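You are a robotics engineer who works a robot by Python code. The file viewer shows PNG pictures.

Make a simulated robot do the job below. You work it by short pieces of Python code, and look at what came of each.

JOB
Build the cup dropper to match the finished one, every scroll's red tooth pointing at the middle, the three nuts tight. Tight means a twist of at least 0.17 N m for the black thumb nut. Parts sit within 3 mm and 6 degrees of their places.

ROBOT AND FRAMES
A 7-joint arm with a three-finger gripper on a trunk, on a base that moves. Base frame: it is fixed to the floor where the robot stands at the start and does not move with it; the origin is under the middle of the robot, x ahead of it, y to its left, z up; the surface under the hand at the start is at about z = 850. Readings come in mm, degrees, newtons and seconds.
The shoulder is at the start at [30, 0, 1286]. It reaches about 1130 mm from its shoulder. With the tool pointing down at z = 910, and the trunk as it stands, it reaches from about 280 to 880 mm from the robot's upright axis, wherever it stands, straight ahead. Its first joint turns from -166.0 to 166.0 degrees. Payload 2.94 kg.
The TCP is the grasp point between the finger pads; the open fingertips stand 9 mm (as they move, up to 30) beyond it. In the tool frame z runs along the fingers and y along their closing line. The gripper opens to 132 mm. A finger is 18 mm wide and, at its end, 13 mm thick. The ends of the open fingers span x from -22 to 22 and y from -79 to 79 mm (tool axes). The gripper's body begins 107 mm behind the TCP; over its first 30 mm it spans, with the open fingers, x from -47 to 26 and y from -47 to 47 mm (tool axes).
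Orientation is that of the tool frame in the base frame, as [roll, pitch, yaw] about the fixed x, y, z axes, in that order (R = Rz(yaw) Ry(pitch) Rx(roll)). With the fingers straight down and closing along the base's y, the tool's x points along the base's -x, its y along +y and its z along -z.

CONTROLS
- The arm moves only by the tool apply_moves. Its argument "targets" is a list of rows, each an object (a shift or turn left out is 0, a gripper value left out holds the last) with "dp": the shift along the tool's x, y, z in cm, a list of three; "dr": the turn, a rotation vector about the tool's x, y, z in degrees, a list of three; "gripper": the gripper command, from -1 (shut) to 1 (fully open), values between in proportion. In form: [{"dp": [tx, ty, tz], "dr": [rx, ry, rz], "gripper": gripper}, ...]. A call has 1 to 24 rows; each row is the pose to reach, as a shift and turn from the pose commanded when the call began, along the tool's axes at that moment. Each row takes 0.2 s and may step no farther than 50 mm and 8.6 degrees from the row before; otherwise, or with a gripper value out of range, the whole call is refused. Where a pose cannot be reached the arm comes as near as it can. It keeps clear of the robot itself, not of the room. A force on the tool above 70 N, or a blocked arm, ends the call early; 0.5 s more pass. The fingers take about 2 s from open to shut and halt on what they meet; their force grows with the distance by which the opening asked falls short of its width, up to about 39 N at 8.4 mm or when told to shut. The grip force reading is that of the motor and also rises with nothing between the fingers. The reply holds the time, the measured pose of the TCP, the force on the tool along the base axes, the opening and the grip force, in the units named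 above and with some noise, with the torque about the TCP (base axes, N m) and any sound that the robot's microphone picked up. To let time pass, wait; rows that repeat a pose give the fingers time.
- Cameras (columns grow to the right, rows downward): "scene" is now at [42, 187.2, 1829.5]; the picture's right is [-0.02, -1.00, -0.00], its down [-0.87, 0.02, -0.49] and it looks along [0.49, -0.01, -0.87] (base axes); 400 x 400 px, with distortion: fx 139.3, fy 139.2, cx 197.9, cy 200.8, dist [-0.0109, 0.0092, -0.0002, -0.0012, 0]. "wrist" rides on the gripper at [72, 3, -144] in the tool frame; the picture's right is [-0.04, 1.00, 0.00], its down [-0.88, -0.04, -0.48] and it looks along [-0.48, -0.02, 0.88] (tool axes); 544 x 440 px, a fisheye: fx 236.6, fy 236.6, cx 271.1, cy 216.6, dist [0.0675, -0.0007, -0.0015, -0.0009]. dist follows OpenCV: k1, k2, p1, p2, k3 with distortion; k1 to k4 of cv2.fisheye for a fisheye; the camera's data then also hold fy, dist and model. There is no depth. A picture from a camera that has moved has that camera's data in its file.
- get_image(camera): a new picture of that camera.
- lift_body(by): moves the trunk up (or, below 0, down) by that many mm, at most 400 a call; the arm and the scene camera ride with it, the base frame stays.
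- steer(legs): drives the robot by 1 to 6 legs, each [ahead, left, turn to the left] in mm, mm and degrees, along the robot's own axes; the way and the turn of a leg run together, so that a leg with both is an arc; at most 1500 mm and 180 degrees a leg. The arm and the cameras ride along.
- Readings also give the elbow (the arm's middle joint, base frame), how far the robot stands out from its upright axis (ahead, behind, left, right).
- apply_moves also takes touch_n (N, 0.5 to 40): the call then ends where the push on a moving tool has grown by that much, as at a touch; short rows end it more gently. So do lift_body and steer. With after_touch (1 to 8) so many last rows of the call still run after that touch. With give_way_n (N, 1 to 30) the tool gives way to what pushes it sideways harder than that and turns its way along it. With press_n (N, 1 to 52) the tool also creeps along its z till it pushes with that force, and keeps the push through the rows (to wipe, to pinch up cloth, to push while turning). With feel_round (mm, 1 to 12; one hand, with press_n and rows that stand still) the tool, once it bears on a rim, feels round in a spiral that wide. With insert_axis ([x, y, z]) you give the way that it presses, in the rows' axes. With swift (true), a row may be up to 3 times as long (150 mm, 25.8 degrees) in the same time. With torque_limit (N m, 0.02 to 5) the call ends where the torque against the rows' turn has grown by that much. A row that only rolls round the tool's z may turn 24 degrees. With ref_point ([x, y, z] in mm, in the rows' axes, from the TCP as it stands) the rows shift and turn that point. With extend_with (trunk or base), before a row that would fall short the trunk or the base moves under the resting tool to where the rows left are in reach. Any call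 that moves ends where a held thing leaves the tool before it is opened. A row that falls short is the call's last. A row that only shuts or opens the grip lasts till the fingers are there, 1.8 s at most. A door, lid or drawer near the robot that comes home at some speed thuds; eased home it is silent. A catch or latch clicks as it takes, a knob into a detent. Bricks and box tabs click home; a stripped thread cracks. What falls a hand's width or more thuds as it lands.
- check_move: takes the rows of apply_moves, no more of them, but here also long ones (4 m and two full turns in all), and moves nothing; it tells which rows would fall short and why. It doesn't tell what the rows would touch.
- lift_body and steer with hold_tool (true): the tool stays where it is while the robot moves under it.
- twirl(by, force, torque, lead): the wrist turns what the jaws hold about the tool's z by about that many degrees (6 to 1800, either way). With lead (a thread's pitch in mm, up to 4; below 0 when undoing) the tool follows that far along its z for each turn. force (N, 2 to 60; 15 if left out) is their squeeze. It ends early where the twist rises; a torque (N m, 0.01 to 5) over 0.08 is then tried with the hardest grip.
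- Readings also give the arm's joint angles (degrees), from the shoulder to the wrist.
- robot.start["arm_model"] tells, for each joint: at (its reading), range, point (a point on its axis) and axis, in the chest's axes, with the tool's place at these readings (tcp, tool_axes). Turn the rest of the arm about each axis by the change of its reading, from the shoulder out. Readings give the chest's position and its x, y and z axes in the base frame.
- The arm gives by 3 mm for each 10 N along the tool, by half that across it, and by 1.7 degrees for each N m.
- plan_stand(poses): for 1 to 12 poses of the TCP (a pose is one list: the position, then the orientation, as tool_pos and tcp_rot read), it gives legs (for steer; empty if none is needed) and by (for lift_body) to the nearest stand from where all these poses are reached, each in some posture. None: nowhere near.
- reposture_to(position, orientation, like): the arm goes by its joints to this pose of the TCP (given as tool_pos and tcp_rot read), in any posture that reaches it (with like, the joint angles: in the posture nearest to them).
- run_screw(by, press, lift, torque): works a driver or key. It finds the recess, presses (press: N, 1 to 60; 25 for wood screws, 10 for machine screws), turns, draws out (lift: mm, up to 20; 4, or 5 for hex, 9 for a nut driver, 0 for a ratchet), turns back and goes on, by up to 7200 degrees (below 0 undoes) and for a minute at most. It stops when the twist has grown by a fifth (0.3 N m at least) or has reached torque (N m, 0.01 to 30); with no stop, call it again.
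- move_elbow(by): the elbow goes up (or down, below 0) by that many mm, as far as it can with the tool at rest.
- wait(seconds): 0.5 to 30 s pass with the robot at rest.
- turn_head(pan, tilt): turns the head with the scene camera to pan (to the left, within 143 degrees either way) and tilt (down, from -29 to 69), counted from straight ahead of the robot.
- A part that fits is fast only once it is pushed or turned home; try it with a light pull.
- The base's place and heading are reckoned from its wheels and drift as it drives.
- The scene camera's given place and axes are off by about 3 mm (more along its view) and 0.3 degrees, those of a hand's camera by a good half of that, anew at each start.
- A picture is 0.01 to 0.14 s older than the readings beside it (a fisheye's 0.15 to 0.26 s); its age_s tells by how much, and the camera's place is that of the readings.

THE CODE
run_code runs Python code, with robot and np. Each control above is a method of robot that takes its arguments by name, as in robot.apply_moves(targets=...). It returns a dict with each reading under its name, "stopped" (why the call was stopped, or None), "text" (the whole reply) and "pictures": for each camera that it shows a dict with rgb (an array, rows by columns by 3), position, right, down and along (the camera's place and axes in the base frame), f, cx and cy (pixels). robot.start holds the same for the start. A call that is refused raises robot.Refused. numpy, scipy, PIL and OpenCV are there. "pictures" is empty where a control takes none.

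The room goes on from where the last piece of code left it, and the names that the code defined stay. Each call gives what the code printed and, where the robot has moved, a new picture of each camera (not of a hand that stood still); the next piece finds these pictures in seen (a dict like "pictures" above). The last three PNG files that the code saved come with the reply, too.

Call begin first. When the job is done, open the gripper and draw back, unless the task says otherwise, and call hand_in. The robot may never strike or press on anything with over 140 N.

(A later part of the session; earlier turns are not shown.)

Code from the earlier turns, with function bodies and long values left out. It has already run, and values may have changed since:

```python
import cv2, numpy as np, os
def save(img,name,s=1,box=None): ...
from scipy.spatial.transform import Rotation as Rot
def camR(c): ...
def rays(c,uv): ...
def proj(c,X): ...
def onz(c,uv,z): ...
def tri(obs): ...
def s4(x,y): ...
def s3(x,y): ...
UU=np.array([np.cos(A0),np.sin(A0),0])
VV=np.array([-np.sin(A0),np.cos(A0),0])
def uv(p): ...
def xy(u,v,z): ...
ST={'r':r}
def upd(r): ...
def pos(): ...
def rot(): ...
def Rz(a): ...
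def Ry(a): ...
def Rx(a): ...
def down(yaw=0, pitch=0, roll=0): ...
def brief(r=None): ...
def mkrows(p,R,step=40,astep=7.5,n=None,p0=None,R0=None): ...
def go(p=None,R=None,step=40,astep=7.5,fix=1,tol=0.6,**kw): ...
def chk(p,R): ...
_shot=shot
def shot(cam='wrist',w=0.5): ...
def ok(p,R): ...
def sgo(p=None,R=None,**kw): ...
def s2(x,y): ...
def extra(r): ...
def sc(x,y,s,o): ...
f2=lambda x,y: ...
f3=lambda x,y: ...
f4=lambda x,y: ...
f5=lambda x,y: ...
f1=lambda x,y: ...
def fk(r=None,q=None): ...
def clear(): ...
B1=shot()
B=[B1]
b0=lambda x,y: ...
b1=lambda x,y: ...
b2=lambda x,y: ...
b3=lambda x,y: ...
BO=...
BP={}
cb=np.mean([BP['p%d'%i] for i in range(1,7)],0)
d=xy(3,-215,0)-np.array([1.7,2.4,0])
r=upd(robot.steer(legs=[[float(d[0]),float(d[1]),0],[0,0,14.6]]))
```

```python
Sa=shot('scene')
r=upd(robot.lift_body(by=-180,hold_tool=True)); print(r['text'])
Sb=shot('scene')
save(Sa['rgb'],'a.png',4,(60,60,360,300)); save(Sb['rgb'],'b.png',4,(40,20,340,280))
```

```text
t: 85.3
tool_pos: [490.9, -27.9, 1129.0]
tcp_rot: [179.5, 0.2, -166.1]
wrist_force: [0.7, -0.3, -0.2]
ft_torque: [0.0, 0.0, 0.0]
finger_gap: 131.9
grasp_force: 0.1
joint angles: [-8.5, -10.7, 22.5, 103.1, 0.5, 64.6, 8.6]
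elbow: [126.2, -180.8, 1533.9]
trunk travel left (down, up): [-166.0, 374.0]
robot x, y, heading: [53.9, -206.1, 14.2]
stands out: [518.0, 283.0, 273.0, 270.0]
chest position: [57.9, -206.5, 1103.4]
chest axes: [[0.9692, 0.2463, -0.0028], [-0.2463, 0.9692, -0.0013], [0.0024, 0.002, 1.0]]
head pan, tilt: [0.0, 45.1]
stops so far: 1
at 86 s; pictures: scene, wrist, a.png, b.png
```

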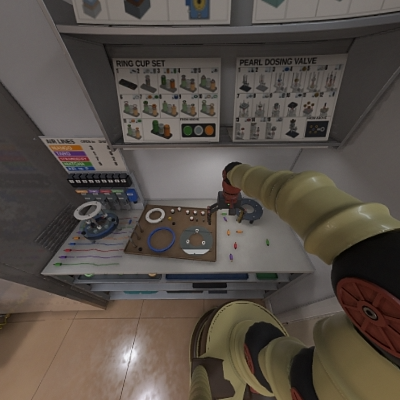

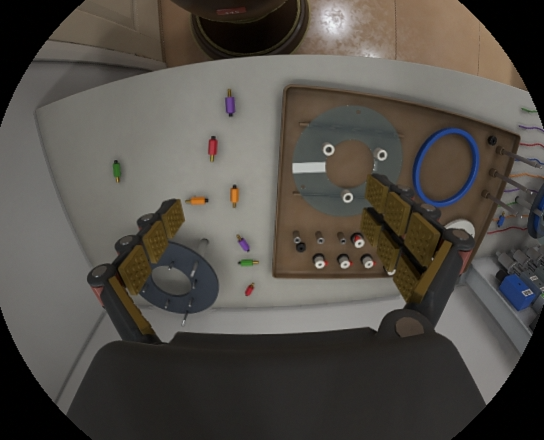

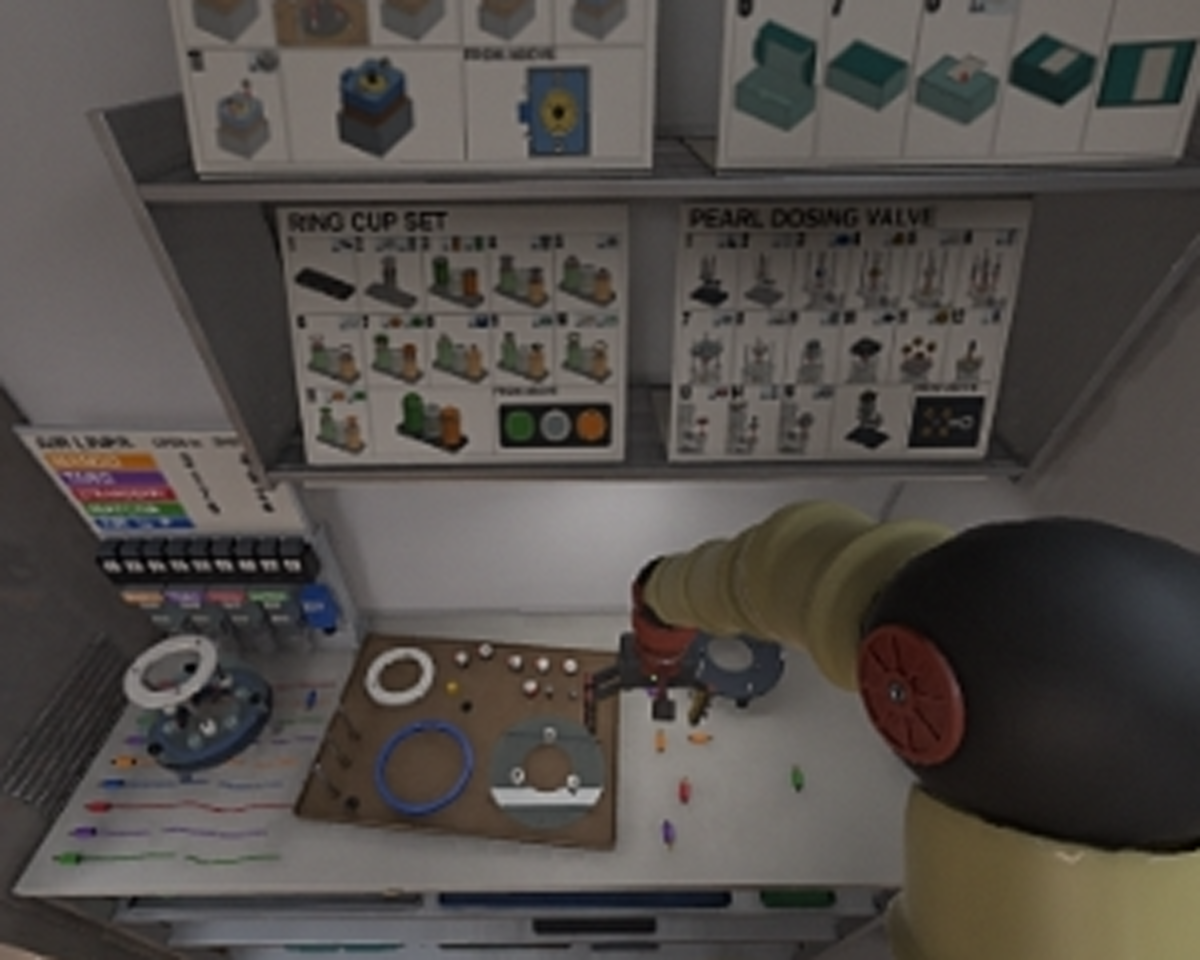

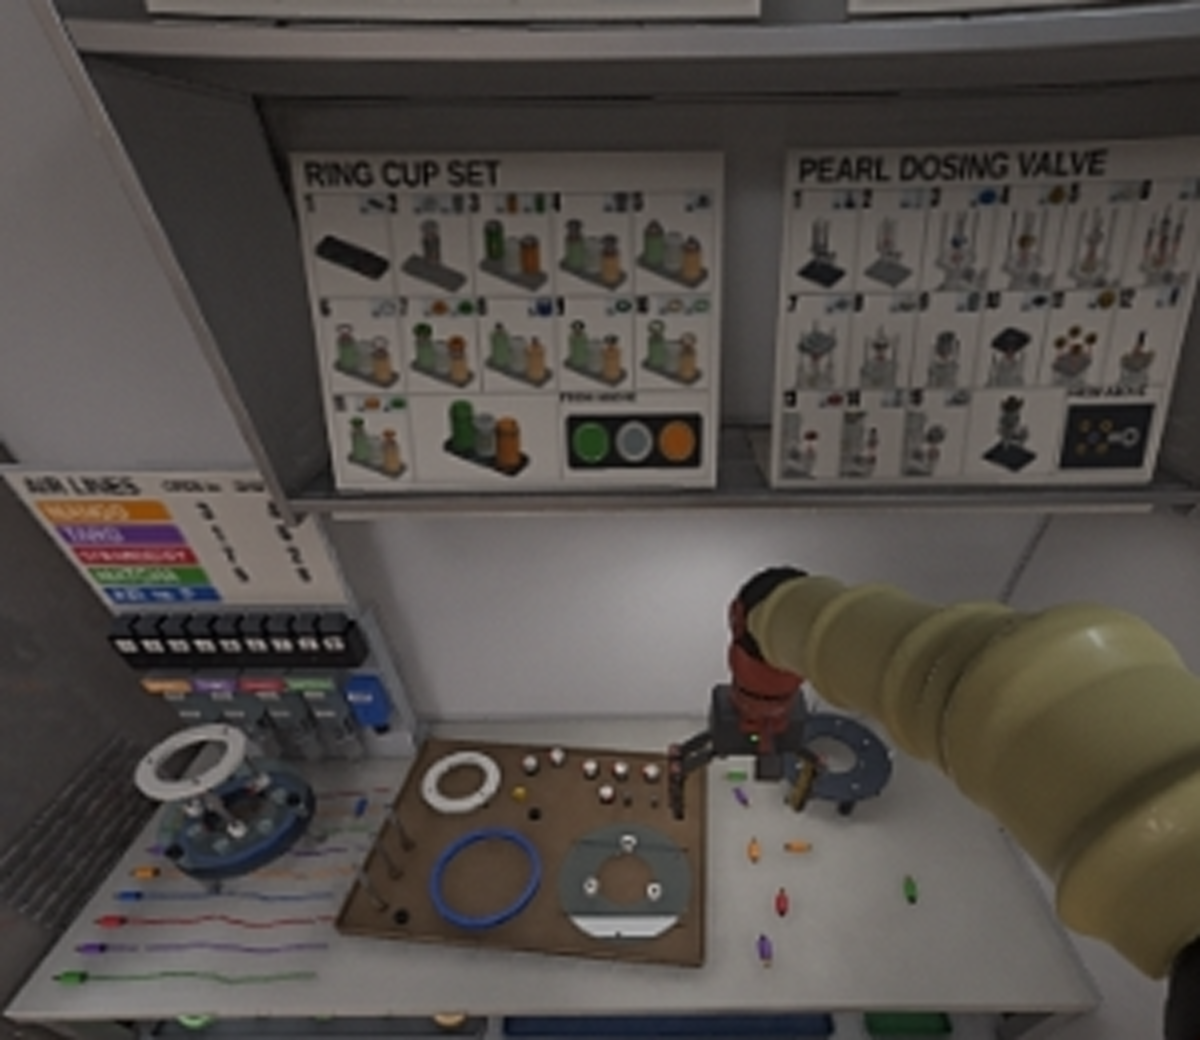

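```python
for a,b in [((305,485),(333,519)),((985,485),(1150,513)),((273,482),(295,520))]:
    X,e=tri([(Sa,sc(*a,4,(60,60))),(Sb,sc(*b,4,(40,20)))]); print(uv(X),e)
V=[]
def view(u,v,z,yaw=0,pit=0,rol=0,L=V):
    sgo(xy(u,v,z),down(14.5+yaw,pit,rol)); c=shot(); c['q']=ST['r']['joint angles']; L.append(c); return c
view(520,30,1000); view(600,30,930); view(690,50,915); brief(); print(clear())
save(V[-1]['rgb'],'a.png',4,(130,90,430,340))
view(690,160,915); save(V[-1]['rgb'],'b.png',4,(130,90,430,340)); brief(); print(clear())
```

```text
[ 664.63  309.   1386.21] [0.28, 0.34]
[ 646.32 -594.22 1400.74] [0.4, 0.51]
[ 684.39  363.43 1376.1 ] [0.44, 0.53]
tool_pos=[654.4, 220.5, 915.3] tcp_rot=[179.8, 0.5, -165.2] wrist_force=[-0.5, -0.7, 0.5] ft_torque=[0.02, 0.02, 0.03] finger_gap=131.9 grasp_force=0.0 joint angles=[-22.2, 33.7, 22.4, 67.3, 0.0, 55.7, 21.6]
150
tool_pos=[628.7, 328.4, 912.3] tcp_rot=[179.7, 0.0, -165.8] wrist_force=[-0.4, 0.2, -0.3] ft_torque=[-0.02, 0.01, 0.02] finger_gap=131.9 grasp_force=0.1 joint angles=[-29.8, 42.5, 18.0, 57.3, 0.4, 61.7, 29.6]
159
at 96 s; pictures: scene, wrist, a.png, b.png
```

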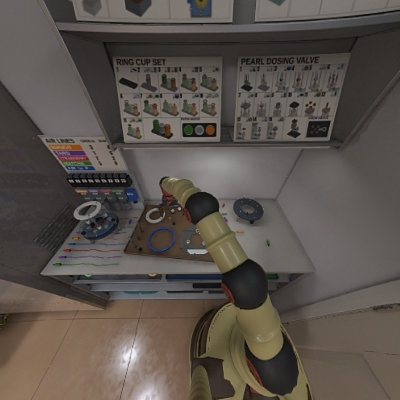

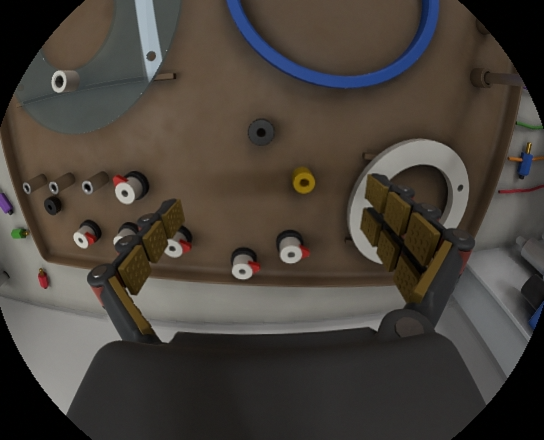

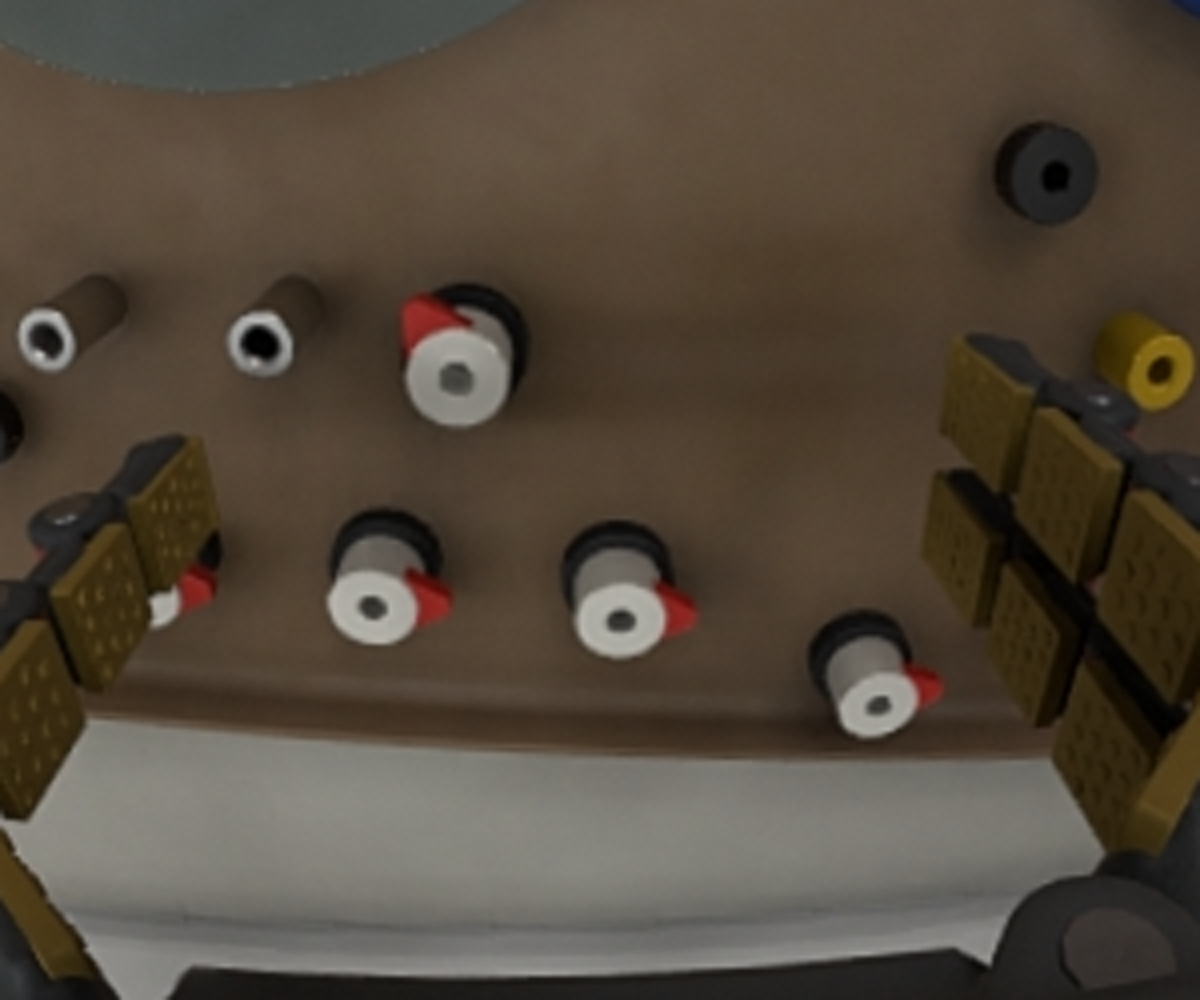

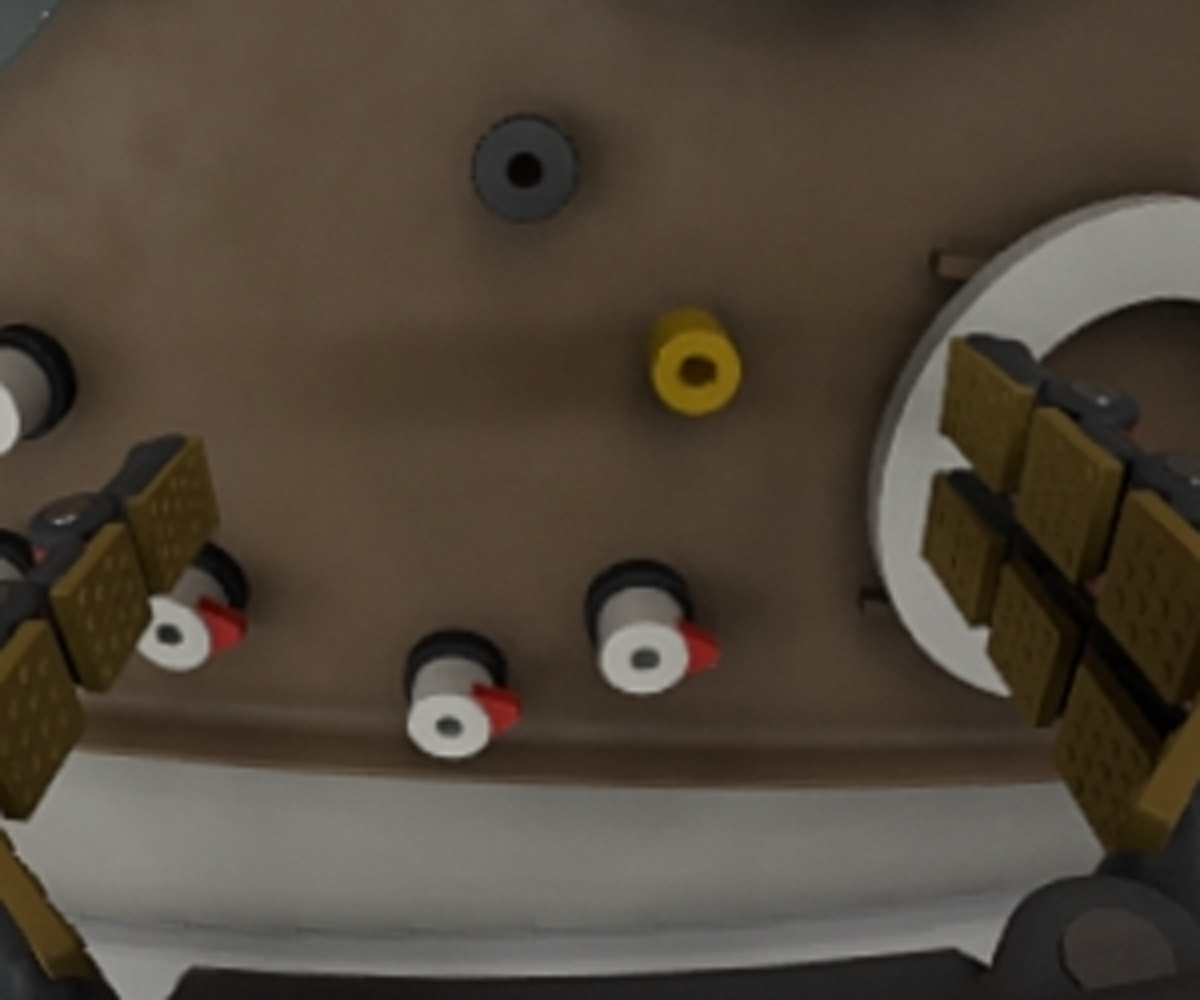

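```python
def clear(r=None):
    P_=fk(r); out=1e9
    for a,b in [(2,3),(3,4),(4,5),(5,6)]:
        for t in np.linspace(0,1,20):
            p=uv(P_[a]*(1-t)+P_[b]*t); out=min(out,np.hypot(max(0,650-p[0]),max(0,1378-p[2])))
    return round(out)
view(640,200,930); view(600,120,980)
for yaw in [-60,-120]: view(620,120,950,yaw)
view(600,120,950,-30,15)
view(620,100,950,20,-20)
for yaw in [60,120,175]: view(620,110,950,yaw); 
brief()
view(620,110,940,90,0,15); view(640,60,950,30,0,-15); view(620,110,1000,0)
brief()
ims=[cv2.resize(c['rgb'],None,fx=.6,fy=.6,interpolation=cv2.INTER_AREA) for c in V]
while len(ims)%4: ims.append(np.zeros_like(ims[0]))
save(np.vstack([np.hstack(ims[i:i+4]) for i in range(0,len(ims),4)]),'a.png')
```

```text
tool_pos=[572.1, 262.5, 948.3] tcp_rot=[-179.9, -0.2, 9.2] wrist_force=[1.0, 0.1, -0.3] ft_torque=[0.0, -0.01, -0.05] finger_gap=131.9 grasp_force=0.0 joint angles=[-29.2, 25.8, 25.2, 72.5, -0.1, 55.9, -145.7]
tool_pos=[572.0, 262.0, 1000.8] tcp_rot=[-179.8, -0.3, -165.3] wrist_force=[0.4, 0.3, -0.3] ft_torque=[-0.02, 0.01, 0.0] finger_gap=131.9 grasp_force=0.0 joint angles=[-29.2, 23.9, 23.3, 70.9, 0.1, 61.8, 28.8]
at 133 s; pictures: scene, wrist, a.png
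```

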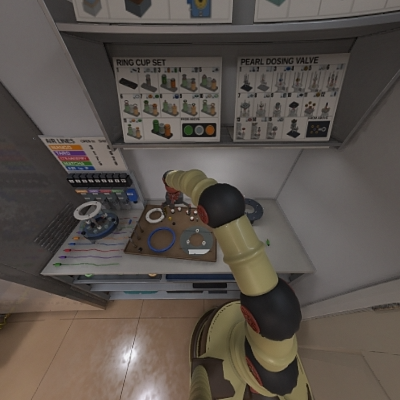

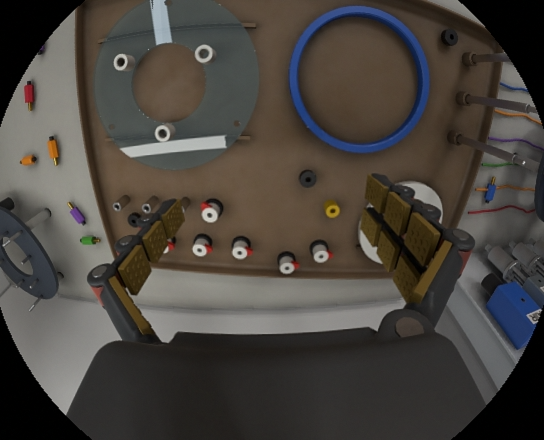

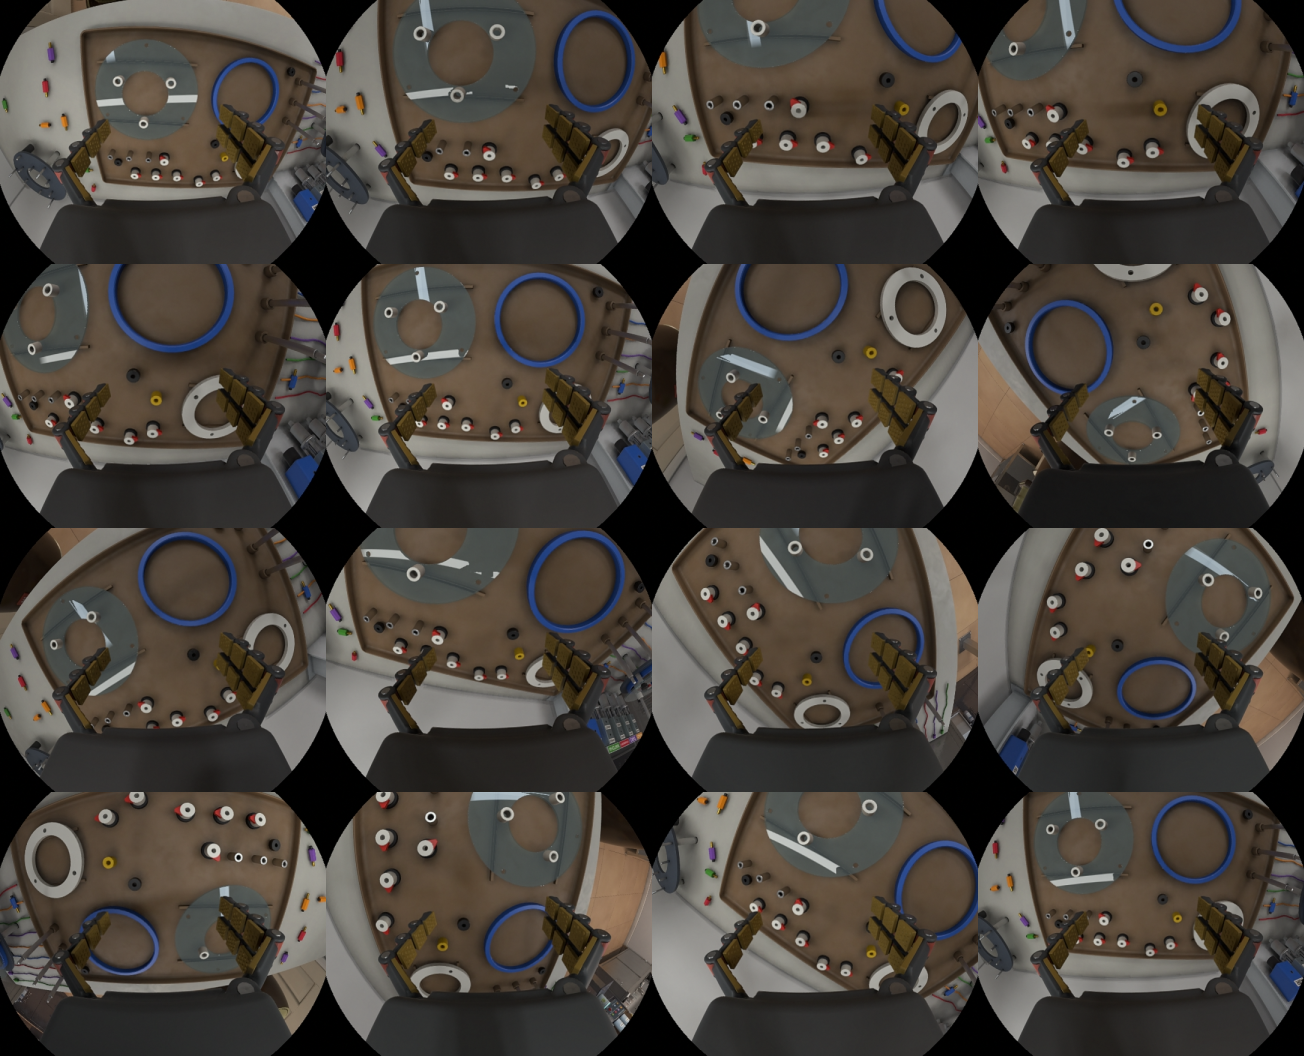

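```python
from scipy.optimize import least_squares
from scipy import ndimage as ndi
v2=lambda x,y:(V[2],sc(x,y,4,(130,90))); v3=lambda x,y:(V[3],sc(x,y,4,(130,90)))
v15=lambda x,y:(V[15],(x,y))
FO=dict(s0=[v2(456,378),v15(210,213),(V[3],(125,193))],s2=[v2(372,607),v15(200,248)],s3=[v2(621,621),v3(168,635),v15(239,250)],s4=[v2(878,705),v3(449,725),v15(286,265)],s5=[v3(645,658),v15(320,255)],
 yel=[v2(1161,370),v3(698,370),v15(333,211)],nut1=[v2(1054,177),v3(524,170),v15(307,179)],t2=[v2(45,341),v15(146,208),(V[3],(55,187))],t3=[v2(260,343),(V[3],(87,187))],t1=[v15(117,206),(V[3],(27,189))],k3=[v15(163,132),(V[3],(59,81))])
FP={}
for n,o in FO.items():
    X,e=tri(o); FP[n]=X; print(n,uv(X),e)
FP['s1']=onz(V[3],(81,241),FP['s2'][2])[0]
FP['k1']=onz(V[15],(121,62),FP['k3'][2])[0]; FP['k2']=onz(V[15],(204,53),FP['k3'][2])[0]
def rect(c,X,half=20,res=0.25,ax=None):
    # top view patch: columns to -v (right), rows to -u (down)
    n=int(round(half/res)); g=np.arange(-n,n+1)*res
    a,b=np.meshgrid(g,g); e1,e2=(-VV,-UU) if ax is None else ax
    Pts=np.asarray(X)+a.reshape(-1,1)*e1+b.reshape(-1,1)*e2
    m=proj(c,Pts).astype(np.float32).reshape(len(g),len(g),2)
    return cv2.remap(c['rgb'],m[...,0],m[...,1],cv2.INTER_CUBIC)
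rowsI=[]
for n in ['s0','s1','s2','s3','s4','s5','yel','k1','k2','k3','t1','t2','t3','nut1']:
    rowsI.append(np.hstack([rect(c,FP[n],16,0.4) for c in V]))
save(np.vstack(rowsI),'a.png')
```

```text
s0 [683.13  26.37 878.31] [1.85, 1.83, 1.11]
s2 [753.2   -5.33 856.68] [1.57, 1.06]
s3 [742.61  58.87 880.38] [2.05, 1.23, 2.21]
s4 [773.43 124.52 879.09] [2.07, 1.13, 2.22]
s5 [754.21 173.39 879.89] [1.08, 0.72]
yel [687.41 186.67 872.31] [0.64, 1.2, 0.86]
nut1 [644.58 152.4  868.44] [1.18, 0.69, 0.64]
t2 [668.46 -60.93 881.14] [1.15, 0.46, 0.58]
t3 [672.04 -11.83 884.73] [0.61, 0.52]
t1 [ 662.3  -104.54  885.02] [0.95, 1.21]
k3 [573.25 -10.92 886.65] [1.01, 1.37]
at 133 s; pictures: a.png
```

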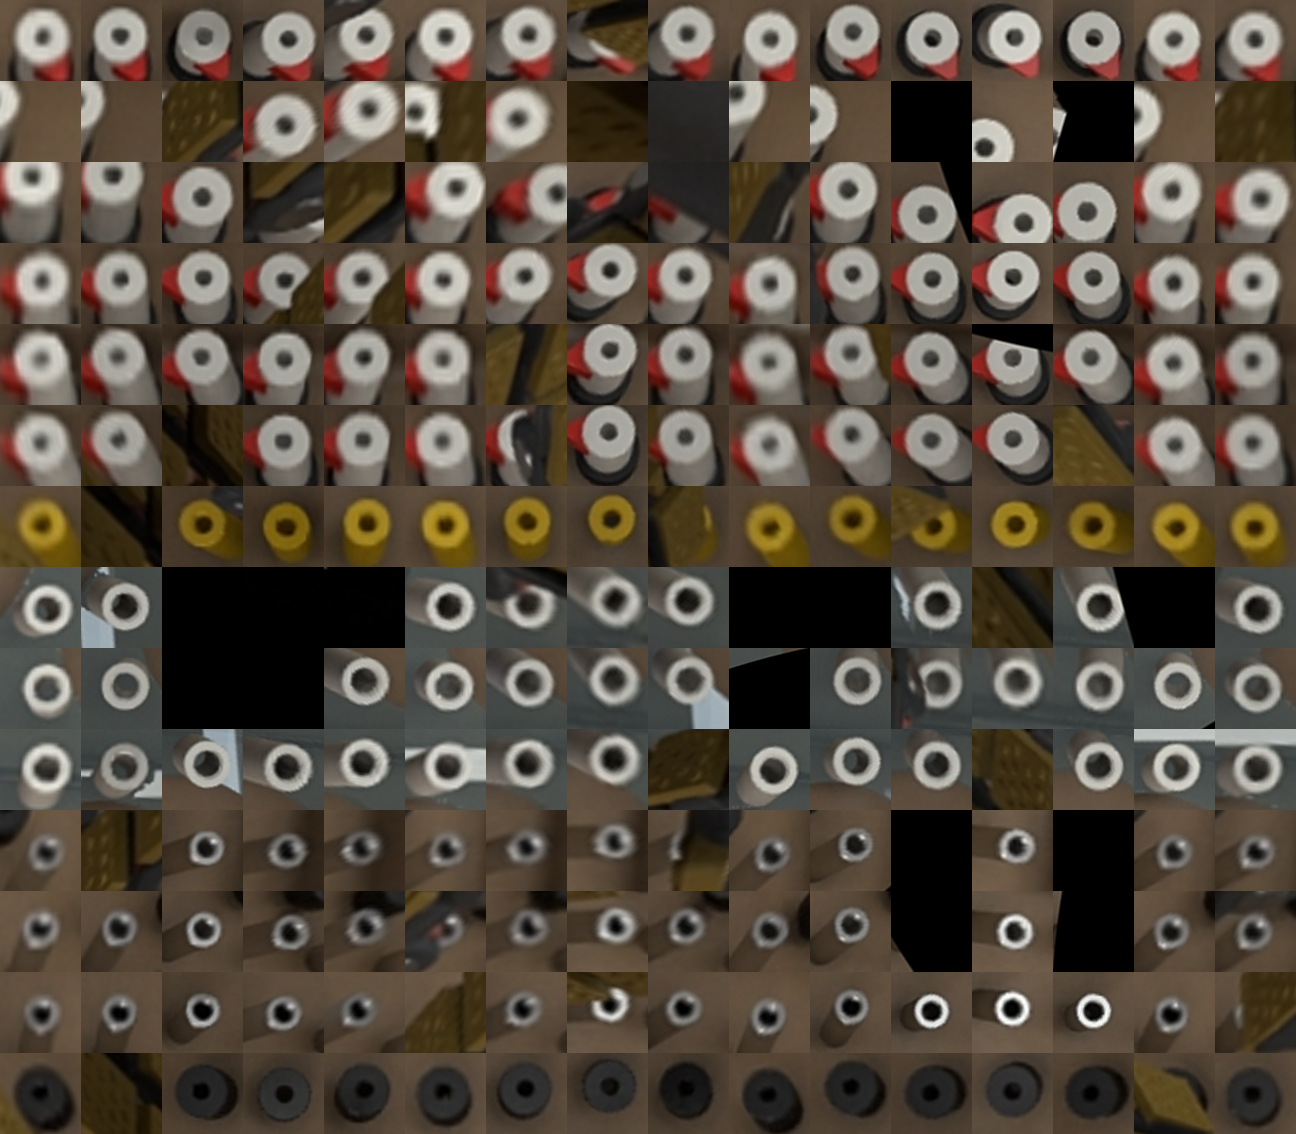

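```python
def findhole(c,X,ri,ro,search=7,res=0.2,ch=None,ax=None):
    half=search+ro
    im=rect(c,X,half,res,ax).astype(np.float32)
    g=im.min(2) if ch is None else im[...,ch]
    n=int(round(ro/res)); a=np.arange(-n,n+1)*res; rr=np.hypot(*np.meshgrid(a,a))
    pxmm=np.linalg.norm(X-c['position'])/c['f']
    t=1/(1+np.exp(-(rr-ri)/(0.45*pxmm))); w=(rr<=ro).astype(np.float32)
    t0=((t-(t*w).sum()/w.sum())*w).astype(np.float32)
    num=cv2.matchTemplate(g,t0,cv2.TM_CCORR); s1=cv2.matchTemplate(g,w,cv2.TM_CCORR); s2_=cv2.matchTemplate(g*g,w,cv2.TM_CCORR)
    var=np.maximum(s2_-s1*s1/w.sum(),0)+w.sum()*4
    ncc=num/np.sqrt(var*(t0**2).sum())
    j,i=np.unravel_index(ncc.argmax(),ncc.shape); m=(ncc.shape[0]-1)/2
    if min(i,j)==0 or max(i,j)==ncc.shape[0]-1: return None,0
    def sp(a,b,c_): return 0.5*(a-c_)/(a-2*b+c_)
    di=sp(*ncc[j,i-1:i+2]); dj=sp(*ncc[j-1:j+2,i])
    e1,e2=(-VV,-UU) if ax is None else ax
    return X+(i+di-m)*res*e1+(j+dj-m)*res*e2,float(ncc[j,i])
FP['s2']=onz(V[2],v2(372,607)[1],879)[0]; FP['s1']=onz(V[3],(81,241),879)[0]
TP=dict(s=(3.1,7.5,None),y=(3.2,6.5,0),k=(5.2,8,None),t=(3.3,5.3,None))
def detect(V,FP,search=7,thr=0.88):
    obs=[]
    for n,X in FP.items():
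        if n[0] not in TP: continue
        for i,c in enumerate(V):
            ri,ro,ch=TP[n[0]]
            Y,s=findhole(c,X,ri,ro,search,ch=ch)
            if Y is not None and s>(thr if n[0]!='t' else 0.8): obs.append((n,i,proj(c,Y)[0],s))
    return obs
obs=detect(V,FP); print(len(obs))
# nominal mount in tool frame
tc=np.mean([c['tR'].T@(c['position']-c['tp']) for c in V],0); print(tc,np.std([c['tR'].T@(c['position']-c['tp']) for c in V],0))
Rc=Rot.from_matrix([c['tR'].T@camR(c) for c in V]); print(np.std((Rc*Rc.mean().inv()).as_rotvec(degrees=True),0)); Rc=Rc.mean().as_matrix()
for c in V: c['p0']=c['position'].copy(); c['R0']=camR(c)
def applycal(c,x):
    d=dict(c); R=c['R0']@Rot.from_rotvec(np.radians(x[3:6])).as_matrix()
    d['position']=c['p0']+c['R0']@Rc.T@x[:3]; d['right'],d['down'],d['along']=R.T
    if len(x)>6: d['f']=236.6*(1+x[6]/100); d['fy']=236.6*(1+x[6]/100); d['cx']=271.1+x[7]; d['cy']=216.6+x[8]
    return d
names=sorted(set(o[0] for o in obs))
def ba(nc):
    def res(x):
        cs=[applycal(c,x[:nc]) for c in V]; Xs=x[nc:].reshape(-1,3)
        return np.concatenate([proj(cs[i],Xs[names.index(n)])[0]-p for n,i,p,s in obs])
    x0=np.r_[np.zeros(nc),np.concatenate([FP[n] for n in names])]
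    s=least_squares(res,x0,loss='soft_l1',f_scale=0.3)
    e=s.fun.reshape(-1,2); print(s.x[:nc],'rms',np.sqrt((e**2).mean()),'med',np.median(np.linalg.norm(e,axis=1)))
    return s,e
s6,e=ba(6)
for i in range(len(V)):
    k=[j for j,o in enumerate(obs) if o[1]==i]; print(i,len(k),np.median(e[k],0),e[k].std(0))
s9,e=ba(9)
```

```text
163
[  72.38    2.57 -143.73] [0.83 1.3  0.86]
[0.09 0.09 0.05]
[ 0.27 -0.01  2.48 -0.09 -0.15  0.19] rms 0.6682951286608045 med 0.5335319221417653
0 13 [0.87 0.05] [0.2  0.11]
1 11 [-0.3  -0.12] [0.19 0.14]
2 9 [ 0.34 -0.34] [0.16 0.15]
3 9 [1.3  1.19] [0.36 0.3 ]
4 11 [-0.06 -0.08] [0.33 0.23]
5 11 [0.   0.17] [0.22 0.17]
6 10 [-0.18 -0.12] [0.22 0.05]
7 9 [-1.54 -0.37] [0.54 0.38]
8 8 [-0.73  0.02] [0.08 0.08]
9 10 [-0.02  0.36] [0.16 0.18]
10 12 [ 1.82 -0.72] [0.28 0.3 ]
11 8 [-0.04 -0.21] [0.15 0.15]
12 10 [ 0.23 -0.06] [0.17 0.16]
13 9 [-0.77 -0.01] [0.37 0.23]
14 12 [0.01 0.3 ] [0.28 0.32]
15 11 [-0.16  0.82] [0.14 0.21]
[ 1.17  0.23  1.64  0.08 -0.12  0.23  0.45  0.37 -1.05] rms 0.6622499251072247 med 0.5293539950735139
at 133 s; pictures: none, as the robot has not moved
```

```python
go(xy(620,60,950),down(14.5),fix=0); brief()
for k in range(12):
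    c=_shot(); Y,s=findhole(c,FP['s0'],3.1,7.5)
    t=ST['r']['t']; upd(robot.wait(seconds=0.5))
    print(t,ST['r']['tool_pos'],ST['r']['tcp_rot'],c['position'],proj(c,Y)[0],uv(Y))
```

```text
tool_pos=[585.7, 212.3, 951.6] tcp_rot=[179.5, 0.2, -165.7] wrist_force=[-0.4, 0.0, 0.0] ft_torque=[0.02, 0.02, 0.0] finger_gap=131.9 grasp_force=0.1 joint angles=[-25.1, 21.9, 27.3, 76.0, 0.5, 54.2, 25.0]
134.1 [586.2, 212.2, 951.1] [179.6, 0.2, -165.8] [ 514.2  196.8 1094.8] [243.5  234.05] [685.05  26.68 878.31]
134.6 [585.9, 212.4, 951.1] [179.7, 0.2, -165.8] [ 514.8  196.4 1094.9] [244.9  233.53] [685.17  26.93 878.31]
135.1 [585.9, 212.5, 951.1] [179.7, 0.2, -165.8] [ 514.5  196.7 1094.9] [244.97 233.59] [685.09  27.3  878.31]
135.6 [585.9, 212.5, 951.1] [179.7, 0.2, -165.8] [ 514.5  196.7 1094.9] [244.99 233.54] [685.03  27.33 878.31]
136.1 [585.9, 212.5, 951.1] [179.7, 0.2, -165.8] [ 514.5  196.7 1094.9] [244.98 233.54] [685.02  27.32 878.31]
136.6 [585.9, 212.4, 951.1] [179.7, 0.2, -165.8] [ 514.5  196.7 1094.9] [244.97 233.54] [685.02  27.32 878.31]
137.1 [585.9, 212.4, 951.1] [179.7, 0.2, -165.8] [ 514.5  196.7 1094.9] [244.99 233.54] [685.02  27.33 878.31]
137.6 [585.9, 212.5, 951.1] [179.7, 0.2, -165.8] [ 514.5  196.7 1094.9] [245.   233.54] [685.02  27.34 878.31]
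138.1 [585.9, 212.4, 951.1] [179.7, 0.2, -165.8] [ 514.5  196.7 1094.9] [244.96 233.55] [685.03  27.3  878.31]
138.7 [585.9, 212.4, 951.1] [179.7, 0.2, -165.8] [ 514.5  196.7 1094.9] [245.   233.55] [685.04  27.34 878.31]
139.2 [585.9, 212.5, 951.1] [179.7, 0.2, -165.8] [ 514.5  196.7 1094.9] [245.   233.53] [685.01  27.34 878.31]
139.7 [585.9, 212.5, 951.1] [179.7, 0.2, -165.8] [ 514.5  196.7 1094.9] [244.99 233.54] [685.03  27.33 878.31]
at 140 s; pictures: scene, wrist
```

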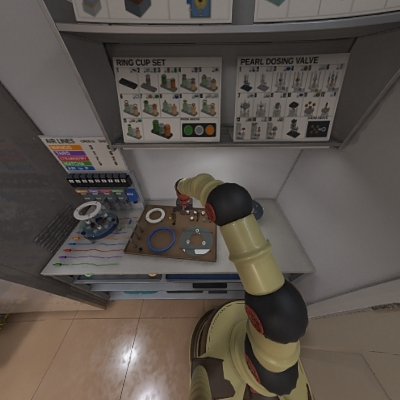

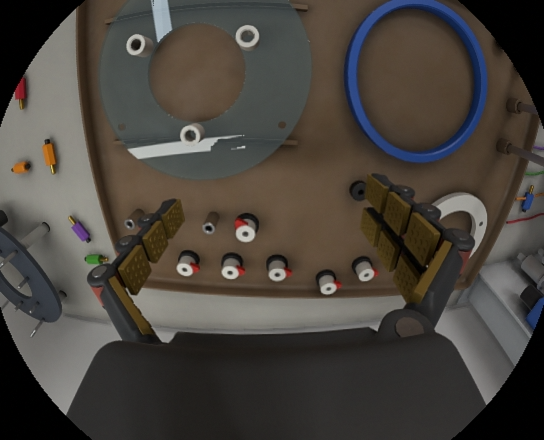

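```python
for i,c in enumerate(V):
    print(i,c['tR'].T@(c['position']-c['tp']),Rot.from_matrix(c['tR'].T@camR(c)@Rc.T).as_rotvec(degrees=True),c['age_s'],c['q'])
c=_shot(); print(c['tR'].T@(c['position']-c['tp']),Rot.from_matrix(c['tR'].T@camR(c)@Rc.T).as_rotvec(degrees=True))
print(ST['r']['text'])
```

```text
0 [  71.03    1.75 -143.73] [-0.    0.04  0.03] 0.213 [-26.9, 7.0, 27.3, 92.6, -0.1, 52.7, 26.3]
1 [  72.83    2.39 -143.87] [-0.12 -0.05 -0.03] 0.195 [-23.5, 20.1, 27.5, 82.2, 0.3, 49.8, 23.2]
2 [  71.19    1.13 -143.52] [-0.01  0.01 -0.01] 0.21 [-22.2, 33.7, 22.4, 67.3, 0.0, 55.7, 21.6]
3 [  73.42    0.47 -146.1 ] [ 0.04 -0.02  0.03] 0.192 [-29.8, 42.5, 18.0, 57.3, 0.4, 61.7, 29.6]
4 [  72.74    1.   -143.65] [ 0.12 -0.11 -0.06] 0.206 [-34.5, 38.0, 19.5, 61.6, 0.1, 60.2, 34.6]
5 [  72.33    2.04 -144.16] [-0.05  0.03  0.01] 0.188 [-30.8, 23.8, 23.0, 74.7, 0.0, 58.4, 30.8]
6 [  71.21    4.16 -143.16] [0.03 0.04 0.06] 0.186 [-29.8, 27.1, 23.5, 72.6, 0.2, 56.2, 89.5]
7 [  72.23    5.26 -144.25] [-0.05 -0.12 -0.02] 0.217 [-29.9, 27.3, 23.4, 72.2, 0.1, 56.6, 149.4]
8 [  71.08    3.33 -143.66] [-0.14  0.12  0.06] 0.214 [-25.7, 30.3, 23.1, 68.5, 13.4, 66.7, 49.3]
9 [  72.98    2.29 -144.15] [ 0.01  0.01 -0.04] 0.212 [-29.7, 11.9, 33.8, 85.9, -6.8, 28.6, 15.0]
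10 [  73.47    1.   -142.63] [ 0.01 -0.11 -0.04] 0.21 [-29.2, 25.7, 25.1, 72.4, 0.1, 56.1, -31.2]
11 [  72.27    3.99 -142.83] [0.19 0.12 0.1 ] 0.208 [-29.4, 25.8, 25.1, 72.3, -0.4, 56.2, -90.6]
12 [  72.07    3.84 -143.86] [-0.15  0.01 -0.02] 0.206 [-29.2, 25.8, 25.2, 72.5, -0.1, 55.9, -145.7]
13 [  73.25    3.11 -144.63] [ 0.16 -0.14 -0.09] 0.203 [-26.6, 37.0, 19.8, 62.8, 6.9, 73.3, -66.8]
14 [  72.84    2.92 -142.29] [-0.02  0.21 -0.03] 0.217 [-30.6, 25.2, 26.2, 73.3, -18.0, 56.8, 10.5]
15 [  73.17    2.47 -143.13] [-0.04 -0.05  0.05] 0.198 [-29.2, 23.9, 23.3, 70.9, 0.1, 61.8, 28.8]
[  72.59    2.95 -144.04] [ 0.06 -0.    0.03]
t: 140.2
tool_pos: [585.9, 212.5, 951.1]
tcp_rot: [179.7, 0.2, -165.8]
wrist_force: [0.4, -0.4, -0.3]
mean force: [-0.09, -0.06, 0.01]
ft_torque: [0.02, -0.01, -0.01]
finger_gap: 131.9
grasp_force: 0.0
joint angles: [-25.1, 21.9, 27.3, 76.0, 0.3, 54.2, 25.0]
elbow: [298.3, -26.7, 1427.7]
trunk travel left (down, up): [-166.0, 374.0]
robot x, y, heading: [53.9, -206.1, 14.2]
stands out: [679.0, 283.0, 365.0, 270.0]
chest position: [58.1, -204.7, 1105.0]
chest axes: [[0.9692, 0.2463, -0.005], [-0.2463, 0.9692, -0.003], [0.0041, 0.0042, 1.0]]
head pan, tilt: [0.0, 45.1]
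stops so far: 1
at 140 s; pictures: none, as the robot has not moved
```

```python
def settle(s=1.5): return upd(robot.wait(seconds=s))
def rerr(R): return np.linalg.norm(Rot.from_matrix(rot().T@R).as_rotvec(degrees=True))
def go(p=None,R=None,step=40,astep=7.5,fix=1,tol=0.3,atol=0.2,**kw):
    p=pos() if p is None else np.asarray(p,float); R=rot() if R is None else R
    for it in range(fix+1):
        while True:
            rows=mkrows(p,R,step,astep); last=len(rows)<=24
            r=upd(robot.apply_moves(targets=rows[:24],**kw))
            e=extra(r)
            if e: print('  >',e)
            if r['stopped']: settle(1.0); return r
            settle(1.2)
            if last: break
        if np.linalg.norm(pos()-p)<tol and rerr(R)<atol: break
    return r
CAL=np.zeros(6)
def shot(cam='wrist',w=0.8):
    c=_shot(cam) if not w else (settle(w) and _shot(cam))
    if cam=='wrist':
        c['p0']=c['position'].copy(); c['R0']=camR(c); c['q']=ST['r']['joint angles']; c=applycal(c,CAL)
    return c
V=[]
def view(u,v,z,yaw=0,pit=0,rol=0,L=None,fix=0):
    sgo(xy(u,v,z),down(14.5+yaw,pit,rol),fix=fix); c=shot(); (V if L is None else L).append(c); return c
view(520,30,1000); view(600,0,930); view(690,50,915); view(690,160,915); view(640,200,930); view(600,120,980)
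for yaw in [-60,-120]: view(620,120,950,yaw)
view(620,120,950,-30,15); view(620,100,950,20,-20)
for yaw in [60,120,175]: view(620,110,950,yaw)
view(620,110,940,90,0,15); view(640,60,950,30,0,-15); view(620,110,1000,0); view(660,-60,920,0)
for i,c in enumerate(V): print(i,c['tR'].T@(c['position']-c['tp']),Rot.from_matrix(c['tR'].T@camR(c)@Rc.T).as_rotvec(degrees=True))
obs=detect(V,FP); names=sorted(set(o[0] for o in obs)); print(len(obs))
s6,e=ba(6)
for i in range(len(V)):
    k=[j for j,o in enumerate(obs) if o[1]==i]; print(i,len(k),np.median(e[k],0),e[k].std(0))
s9,e=ba(9)
```

```text
0 [  70.17    1.13 -142.75] [-0.06  0.06 -0.06]
1 [  73.35    2.36 -144.48] [-0.08  0.02  0.06]
2 [  72.52   -0.95 -142.18] [-0.02 -0.19 -0.07]
3 [  73.74    2.12 -142.9 ] [-0.09  0.03 -0.06]
4 [  72.01    2.13 -143.17] [ 0.05  0.03 -0.06]
5 [  71.87    1.13 -143.93] [-0.01 -0.   -0.16]
6 [  71.63    1.48 -142.95] [-0.07  0.08  0.07]
7 [  71.43    4.85 -144.66] [ 0.08 -0.09 -0.01]
8 [  71.59    2.16 -143.62] [0.01 0.08 0.05]
9 [  72.76    2.7  -142.79] [-0.08  0.03  0.03]
10 [  72.77    1.96 -144.81] [-0.06 -0.11 -0.03]
11 [  71.58    3.01 -144.33] [0.05 0.16 0.11]
12 [  72.84    4.61 -143.23] [-0.01 -0.11 -0.09]
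13 [  73.15    2.66 -143.07] [-0.04  0.03 -0.14]
14 [  73.4     3.26 -143.5 ] [-0.06 -0.04  0.07]
15 [  72.49    2.59 -143.49] [0.28 0.07 0.1 ]
16 [  72.56    1.8  -144.45] [-0.03  0.31 -0.26]
170
[ 0.68 -0.57  2.88 -0.18 -0.02  0.1 ] rms 0.5772682937244711 med 0.6118976993353715
0 13 [0.62 0.05] [0.23 0.17]
1 11 [-0.76 -0.04] [0.49 0.18]
2 9 [ 0.57 -0.75] [0.21 0.48]
3 9 [ 0.05 -0.24] [0.24 0.11]
4 10 [-0.41  0.66] [0.23 0.11]
5 10 [ 0.05 -0.35] [0.12 0.12]
6 10 [0.12 0.47] [0.18 0.15]
7 9 [ 0.04 -0.75] [0.17 0.32]
8 9 [ 0.39 -0.07] [0.17 0.1 ]
9 10 [-1.44 -0.17] [0.41 0.25]
10 12 [ 0.23 -0.32] [0.28 0.38]
11 9 [ 0.11 -0.6 ] [0.13 0.24]
12 11 [-0.3   0.37] [0.2  0.31]
13 9 [0.16 0.29] [0.4  0.18]
14 12 [-0.33  0.7 ] [0.29 0.37]
15 11 [0.37 0.12] [0.16 0.08]
16 6 [-0.35  1.2 ] [0.5  0.39]
[ 1.13 -1.86  3.2   0.16 -0.88  0.18  0.07 -4.53 -1.79] rms 0.5511015225401984 med 0.5514729738691635
at 207 s; pictures: scene, wrist
```

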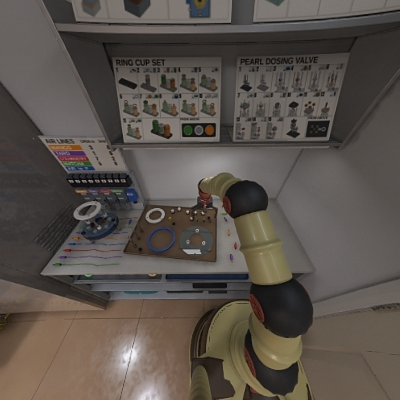

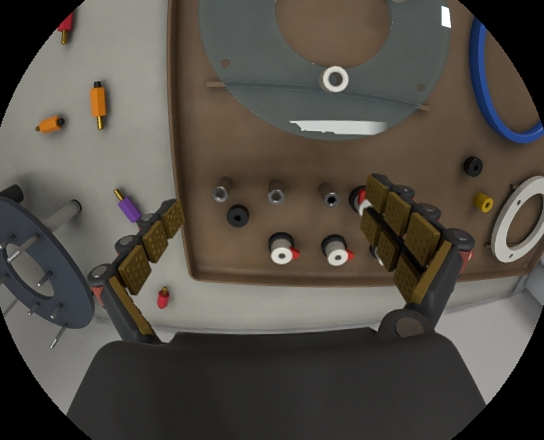

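```python
tc0=np.array([72.4,2.5,-143.7])
def setpose(c,p,R):
    d=dict(c); d['position']=p; d['right'],d['down'],d['along']=R.T; return d
def ba2(src,sp=None,sr=None):
    base=[src(c) for c in V]; nv=len(V)
    def cams(x):
        out=[]
        for i,(p,R) in enumerate(base):
            R2=R@Rot.from_rotvec(np.radians(x[3:6])).as_matrix(); p2=p+R@Rc.T@x[:3]
            if sp:
                y=x[6+3*len(names)+6*i:][:6]; p2=p2+y[:3]; R2=Rot.from_rotvec(np.radians(y[3:])).as_matrix()@R2
            out.append(setpose(dict(V[i],f=236.6,fy=236.6,cx=271.1,cy=216.6),p2,R2))
        return out
    idx=[[j for j,o in enumerate(obs) if o[1]==i] for i in range(nv)]
    ni=np.array([names.index(o[0]) for o in obs]); px=np.array([o[2] for o in obs])
    def res(x):
        cs=cams(x); Xs=x[6:6+3*len(names)].reshape(-1,3); e=np.zeros((len(obs),2))
        for i in range(nv): e[idx[i]]=proj(cs[i],Xs[ni[idx[i]]])-px[idx[i]]
        if sp: return np.r_[e.ravel(),(x[6+3*len(names):].reshape(-1,6)*np.r_[[0.12/sp]*3,[0.12/sr]*3]).ravel()]
        return e.ravel()
    x0=np.r_[np.zeros(6),np.concatenate([FP[n] for n in names]),np.zeros(6*nv if sp else 0)]
    s=least_squares(res,x0,loss='soft_l1',f_scale=0.3)
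    e=s.fun[:2*len(obs)].reshape(-1,2); print(s.x[:6],'rms',np.sqrt((e**2).mean()).round(3),'med',np.median(np.linalg.norm(e,axis=1)).round(3))
    return s,cams(s.x)
srcA=lambda c:(c['p0'],c['R0'])
srcB=lambda c:(c['tp']+c['tR']@tc0,c['tR']@Rc)
def srcC(c):
    a,b=srcA(c),srcB(c); return (a[0]+b[0])/2,Rot.from_matrix([a[1],b[1]]).mean().as_matrix()
for s_ in (srcA,srcB,srcC): ba2(s_)
s,cs=ba2(srcC,0.7,0.1)
print(s.x[6+3*len(names):].reshape(-1,6))
for n,X in zip(names,s.x[6:6+3*len(names)].reshape(-1,3)): print(n,uv(X))
for c,d in zip(V,cs):
    o=d['position']-c['R0']@Rc.T@s.x[:3]; print(o-srcA(c)[0],o-srcB(c)[0])
```

```text
[ 0.68 -0.57  2.88 -0.18 -0.02  0.1 ] rms 0.577 med 0.612
[ 0.02 -0.78  0.45 -0.07  0.11 -0.07] rms 0.693 med 0.639
[ 0.35 -0.88  1.84 -0.13  0.1  -0.02] rms 0.483 med 0.54
[ 0.05 -0.23  1.61 -0.02 -0.07  0.07] rms 0.092 med 0.088
[[ 0.69  0.92 -0.67  0.01 -0.08  0.02]
 [-0.52 -0.78 -0.15 -0.02 -0.06  0.04]
 [-0.49 -0.85 -0.28  0.04  0.01 -0.07]
 [-0.55  0.22 -1.02  0.02  0.05 -0.05]
 [ 0.32 -0.01  0.08 -0.   -0.06  0.05]
 [ 0.05  0.12  0.04 -0.01  0.01  0.03]
 [-0.04 -0.25 -0.14 -0.03  0.    0.02]
 [ 0.51  0.45  0.37  0.   -0.05 -0.  ]
 [-0.08  0.67  0.03  0.01  0.02 -0.01]
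 [-0.22 -1.04  0.21  0.03  0.02 -0.03]
 [ 0.05  0.17 -0.56 -0.03 -0.02  0.07]
 [ 0.18  0.34  0.04 -0.06 -0.01 -0.12]
 [-0.29 -0.34  0.12  0.09  0.02 -0.02]
 [-0.53  0.04  0.38  0.06  0.   -0.01]
 [ 0.08  0.16  1.33  0.05  0.08  0.03]
 [ 0.09  0.18 -0.14  0.02  0.01 -0.01]
 [ 0.83 -0.16  0.45 -0.1   0.05  0.02]]
k1 [484.6  -53.61 882.68]
k2 [494.56  44.53 882.44]
k3 [574.66 -13.21 882.63]
s0 [684.55  26.19 877.12]
s1 [734.13 -56.74 877.29]
s2 [740.01   1.03 877.23]
s3 [746.    58.72 877.14]
s4 [776.66 125.07 877.21]
s5 [758.01 174.34 876.88]
t1 [ 663.39 -107.27  881.11]
t2 [668.38 -59.96 880.69]
t3 [673.33 -12.2  880.68]
yel [688.47 186.54 870.37]
[-0.56  1.3  -0.2 ] [ 1.95  0.54 -1.14]
[-0.08 -0.6  -0.54] [-0.96 -0.96  0.24]
[-0.87  0.84  0.48] [-0.11 -2.53 -1.05]
[ 0.05  0.57 -0.62] [-1.15 -0.13 -1.42]
[0.09 0.13 0.34] [ 0.55 -0.14 -0.19]
[-0.38  0.72 -0.08] [ 0.48 -0.47  0.16]
[0.05 0.38 0.23] [-0.13 -0.88 -0.51]
[-0.49  1.24 -0.11] [ 1.51 -0.33  0.85]
[-0.41  0.93  0.18] [ 0.24  0.4  -0.11]
[-0.15 -1.12  0.7 ] [-0.29 -0.97 -0.27]
[-0.16  0.42 -1.11] [ 0.26 -0.08 -0.01]
[ 0.65  0.23 -0.28] [-0.29  0.46  0.36]
[-0.68  0.66  0.36] [ 0.1  -1.35 -0.11]
[-0.47  0.45  0.66] [-0.59 -0.36  0.09]
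[0.67 0.27 1.52] [-0.52  0.05  1.14]
[ 0.15  0.16 -0.03] [ 0.03  0.22 -0.24]
[0.83 0.2  0.08] [ 0.84 -0.52  0.83]
at 207 s; pictures: none, as the robot has not moved
```

```python
CAL=s.x[:6].copy(); LM={n:X for n,X in zip(names,s.x[6:6+3*len(names)].reshape(-1,3))}; VC=cs
TC=tc0+CAL[:3]; RC=Rc@Rot.from_rotvec(np.radians(CAL[3:])).as_matrix()
def shot(cam='wrist',w=0.5):
    if w: settle(w)
    c=_shot(cam)
    if cam=='wrist':
        c['p0']=c['position'].copy(); c['R0']=camR(c); c['q']=ST['r']['joint angles']
        p,R=srcC(c); c=setpose(c,p+R@Rc.T@CAL[:3],R@Rc.T@RC)
    return c
def toolof(c):
    R=camR(c)@RC.T; return c['position']-R@TC,R
def pnp_pts(c,LMs,search=3):
    o=detect([c],LMs,search=search); 
    if len(o)<2: print('few pts',len(o)); return c
    X=np.array([LMs[a[0]] for a in o]); px=np.array([a[2] for a in o]); p,R=c['position'],camR(c)
    mk=lambda y:setpose(c,p+y[:3],Rot.from_rotvec(np.radians(y[3:])).as_matrix()@R)
    s=least_squares(lambda y:np.r_[(proj(mk(y),X)-px).ravel(),y[:3]*0.12/0.6,y[3:]*0.12/0.07],np.zeros(6),loss='soft_l1',f_scale=0.3)
    d=mk(s.x); d['fit']=(len(o),s.x.round(2),np.abs(s.fun[:-6]).mean().round(2)); return d
SV=[]
view(640,60,950,0,-20,L=SV)
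view(670,60,925,0,-45,L=SV); brief()
view(660,170,905,0,-45,L=SV); brief()
SV=[pnp_pts(c,LM) for c in SV]; print([c.get('fit') for c in SV])
save(SV[1]['rgb'][::-1,::-1],'a.png',5,(140,170,400,350)); save(SV[2]['rgb'][::-1,::-1],'b.png',5,(140,170,400,350))
```

```text
tool_pos=[633.3, 225.5, 923.0] tcp_rot=[179.9, 44.7, -165.5] wrist_force=[0.9, 0.0, -0.3] ft_torque=[-0.01, 0.02, 0.0] finger_gap=131.9 grasp_force=0.2 joint angles=[-31.7, -3.9, 67.3, 72.1, -79.8, 21.8, 102.5]
tool_pos=[599.0, 332.6, 906.9] tcp_rot=[179.8, 45.2, -166.0] wrist_force=[-0.1, 0.0, 0.0] ft_torque=[0.02, -0.03, 0.02] finger_gap=131.9 grasp_force=0.1 joint angles=[-41.6, 7.5, 63.0, 62.9, -73.1, 29.5, 103.0]
[(8, array([-0.13, -0.23, -0.53, -0.01,  0.01,  0.04]), np.float64(0.07)), (9, array([-0.73, -0.12, -0.56, -0.05, -0.09,  0.05]), np.float64(0.09)), (4, array([-0.51,  0.36, -0.74, -0.09, -0.05,  0.01]), np.float64(0.17))]
at 216 s; pictures: scene, wrist, a.png, b.png
```

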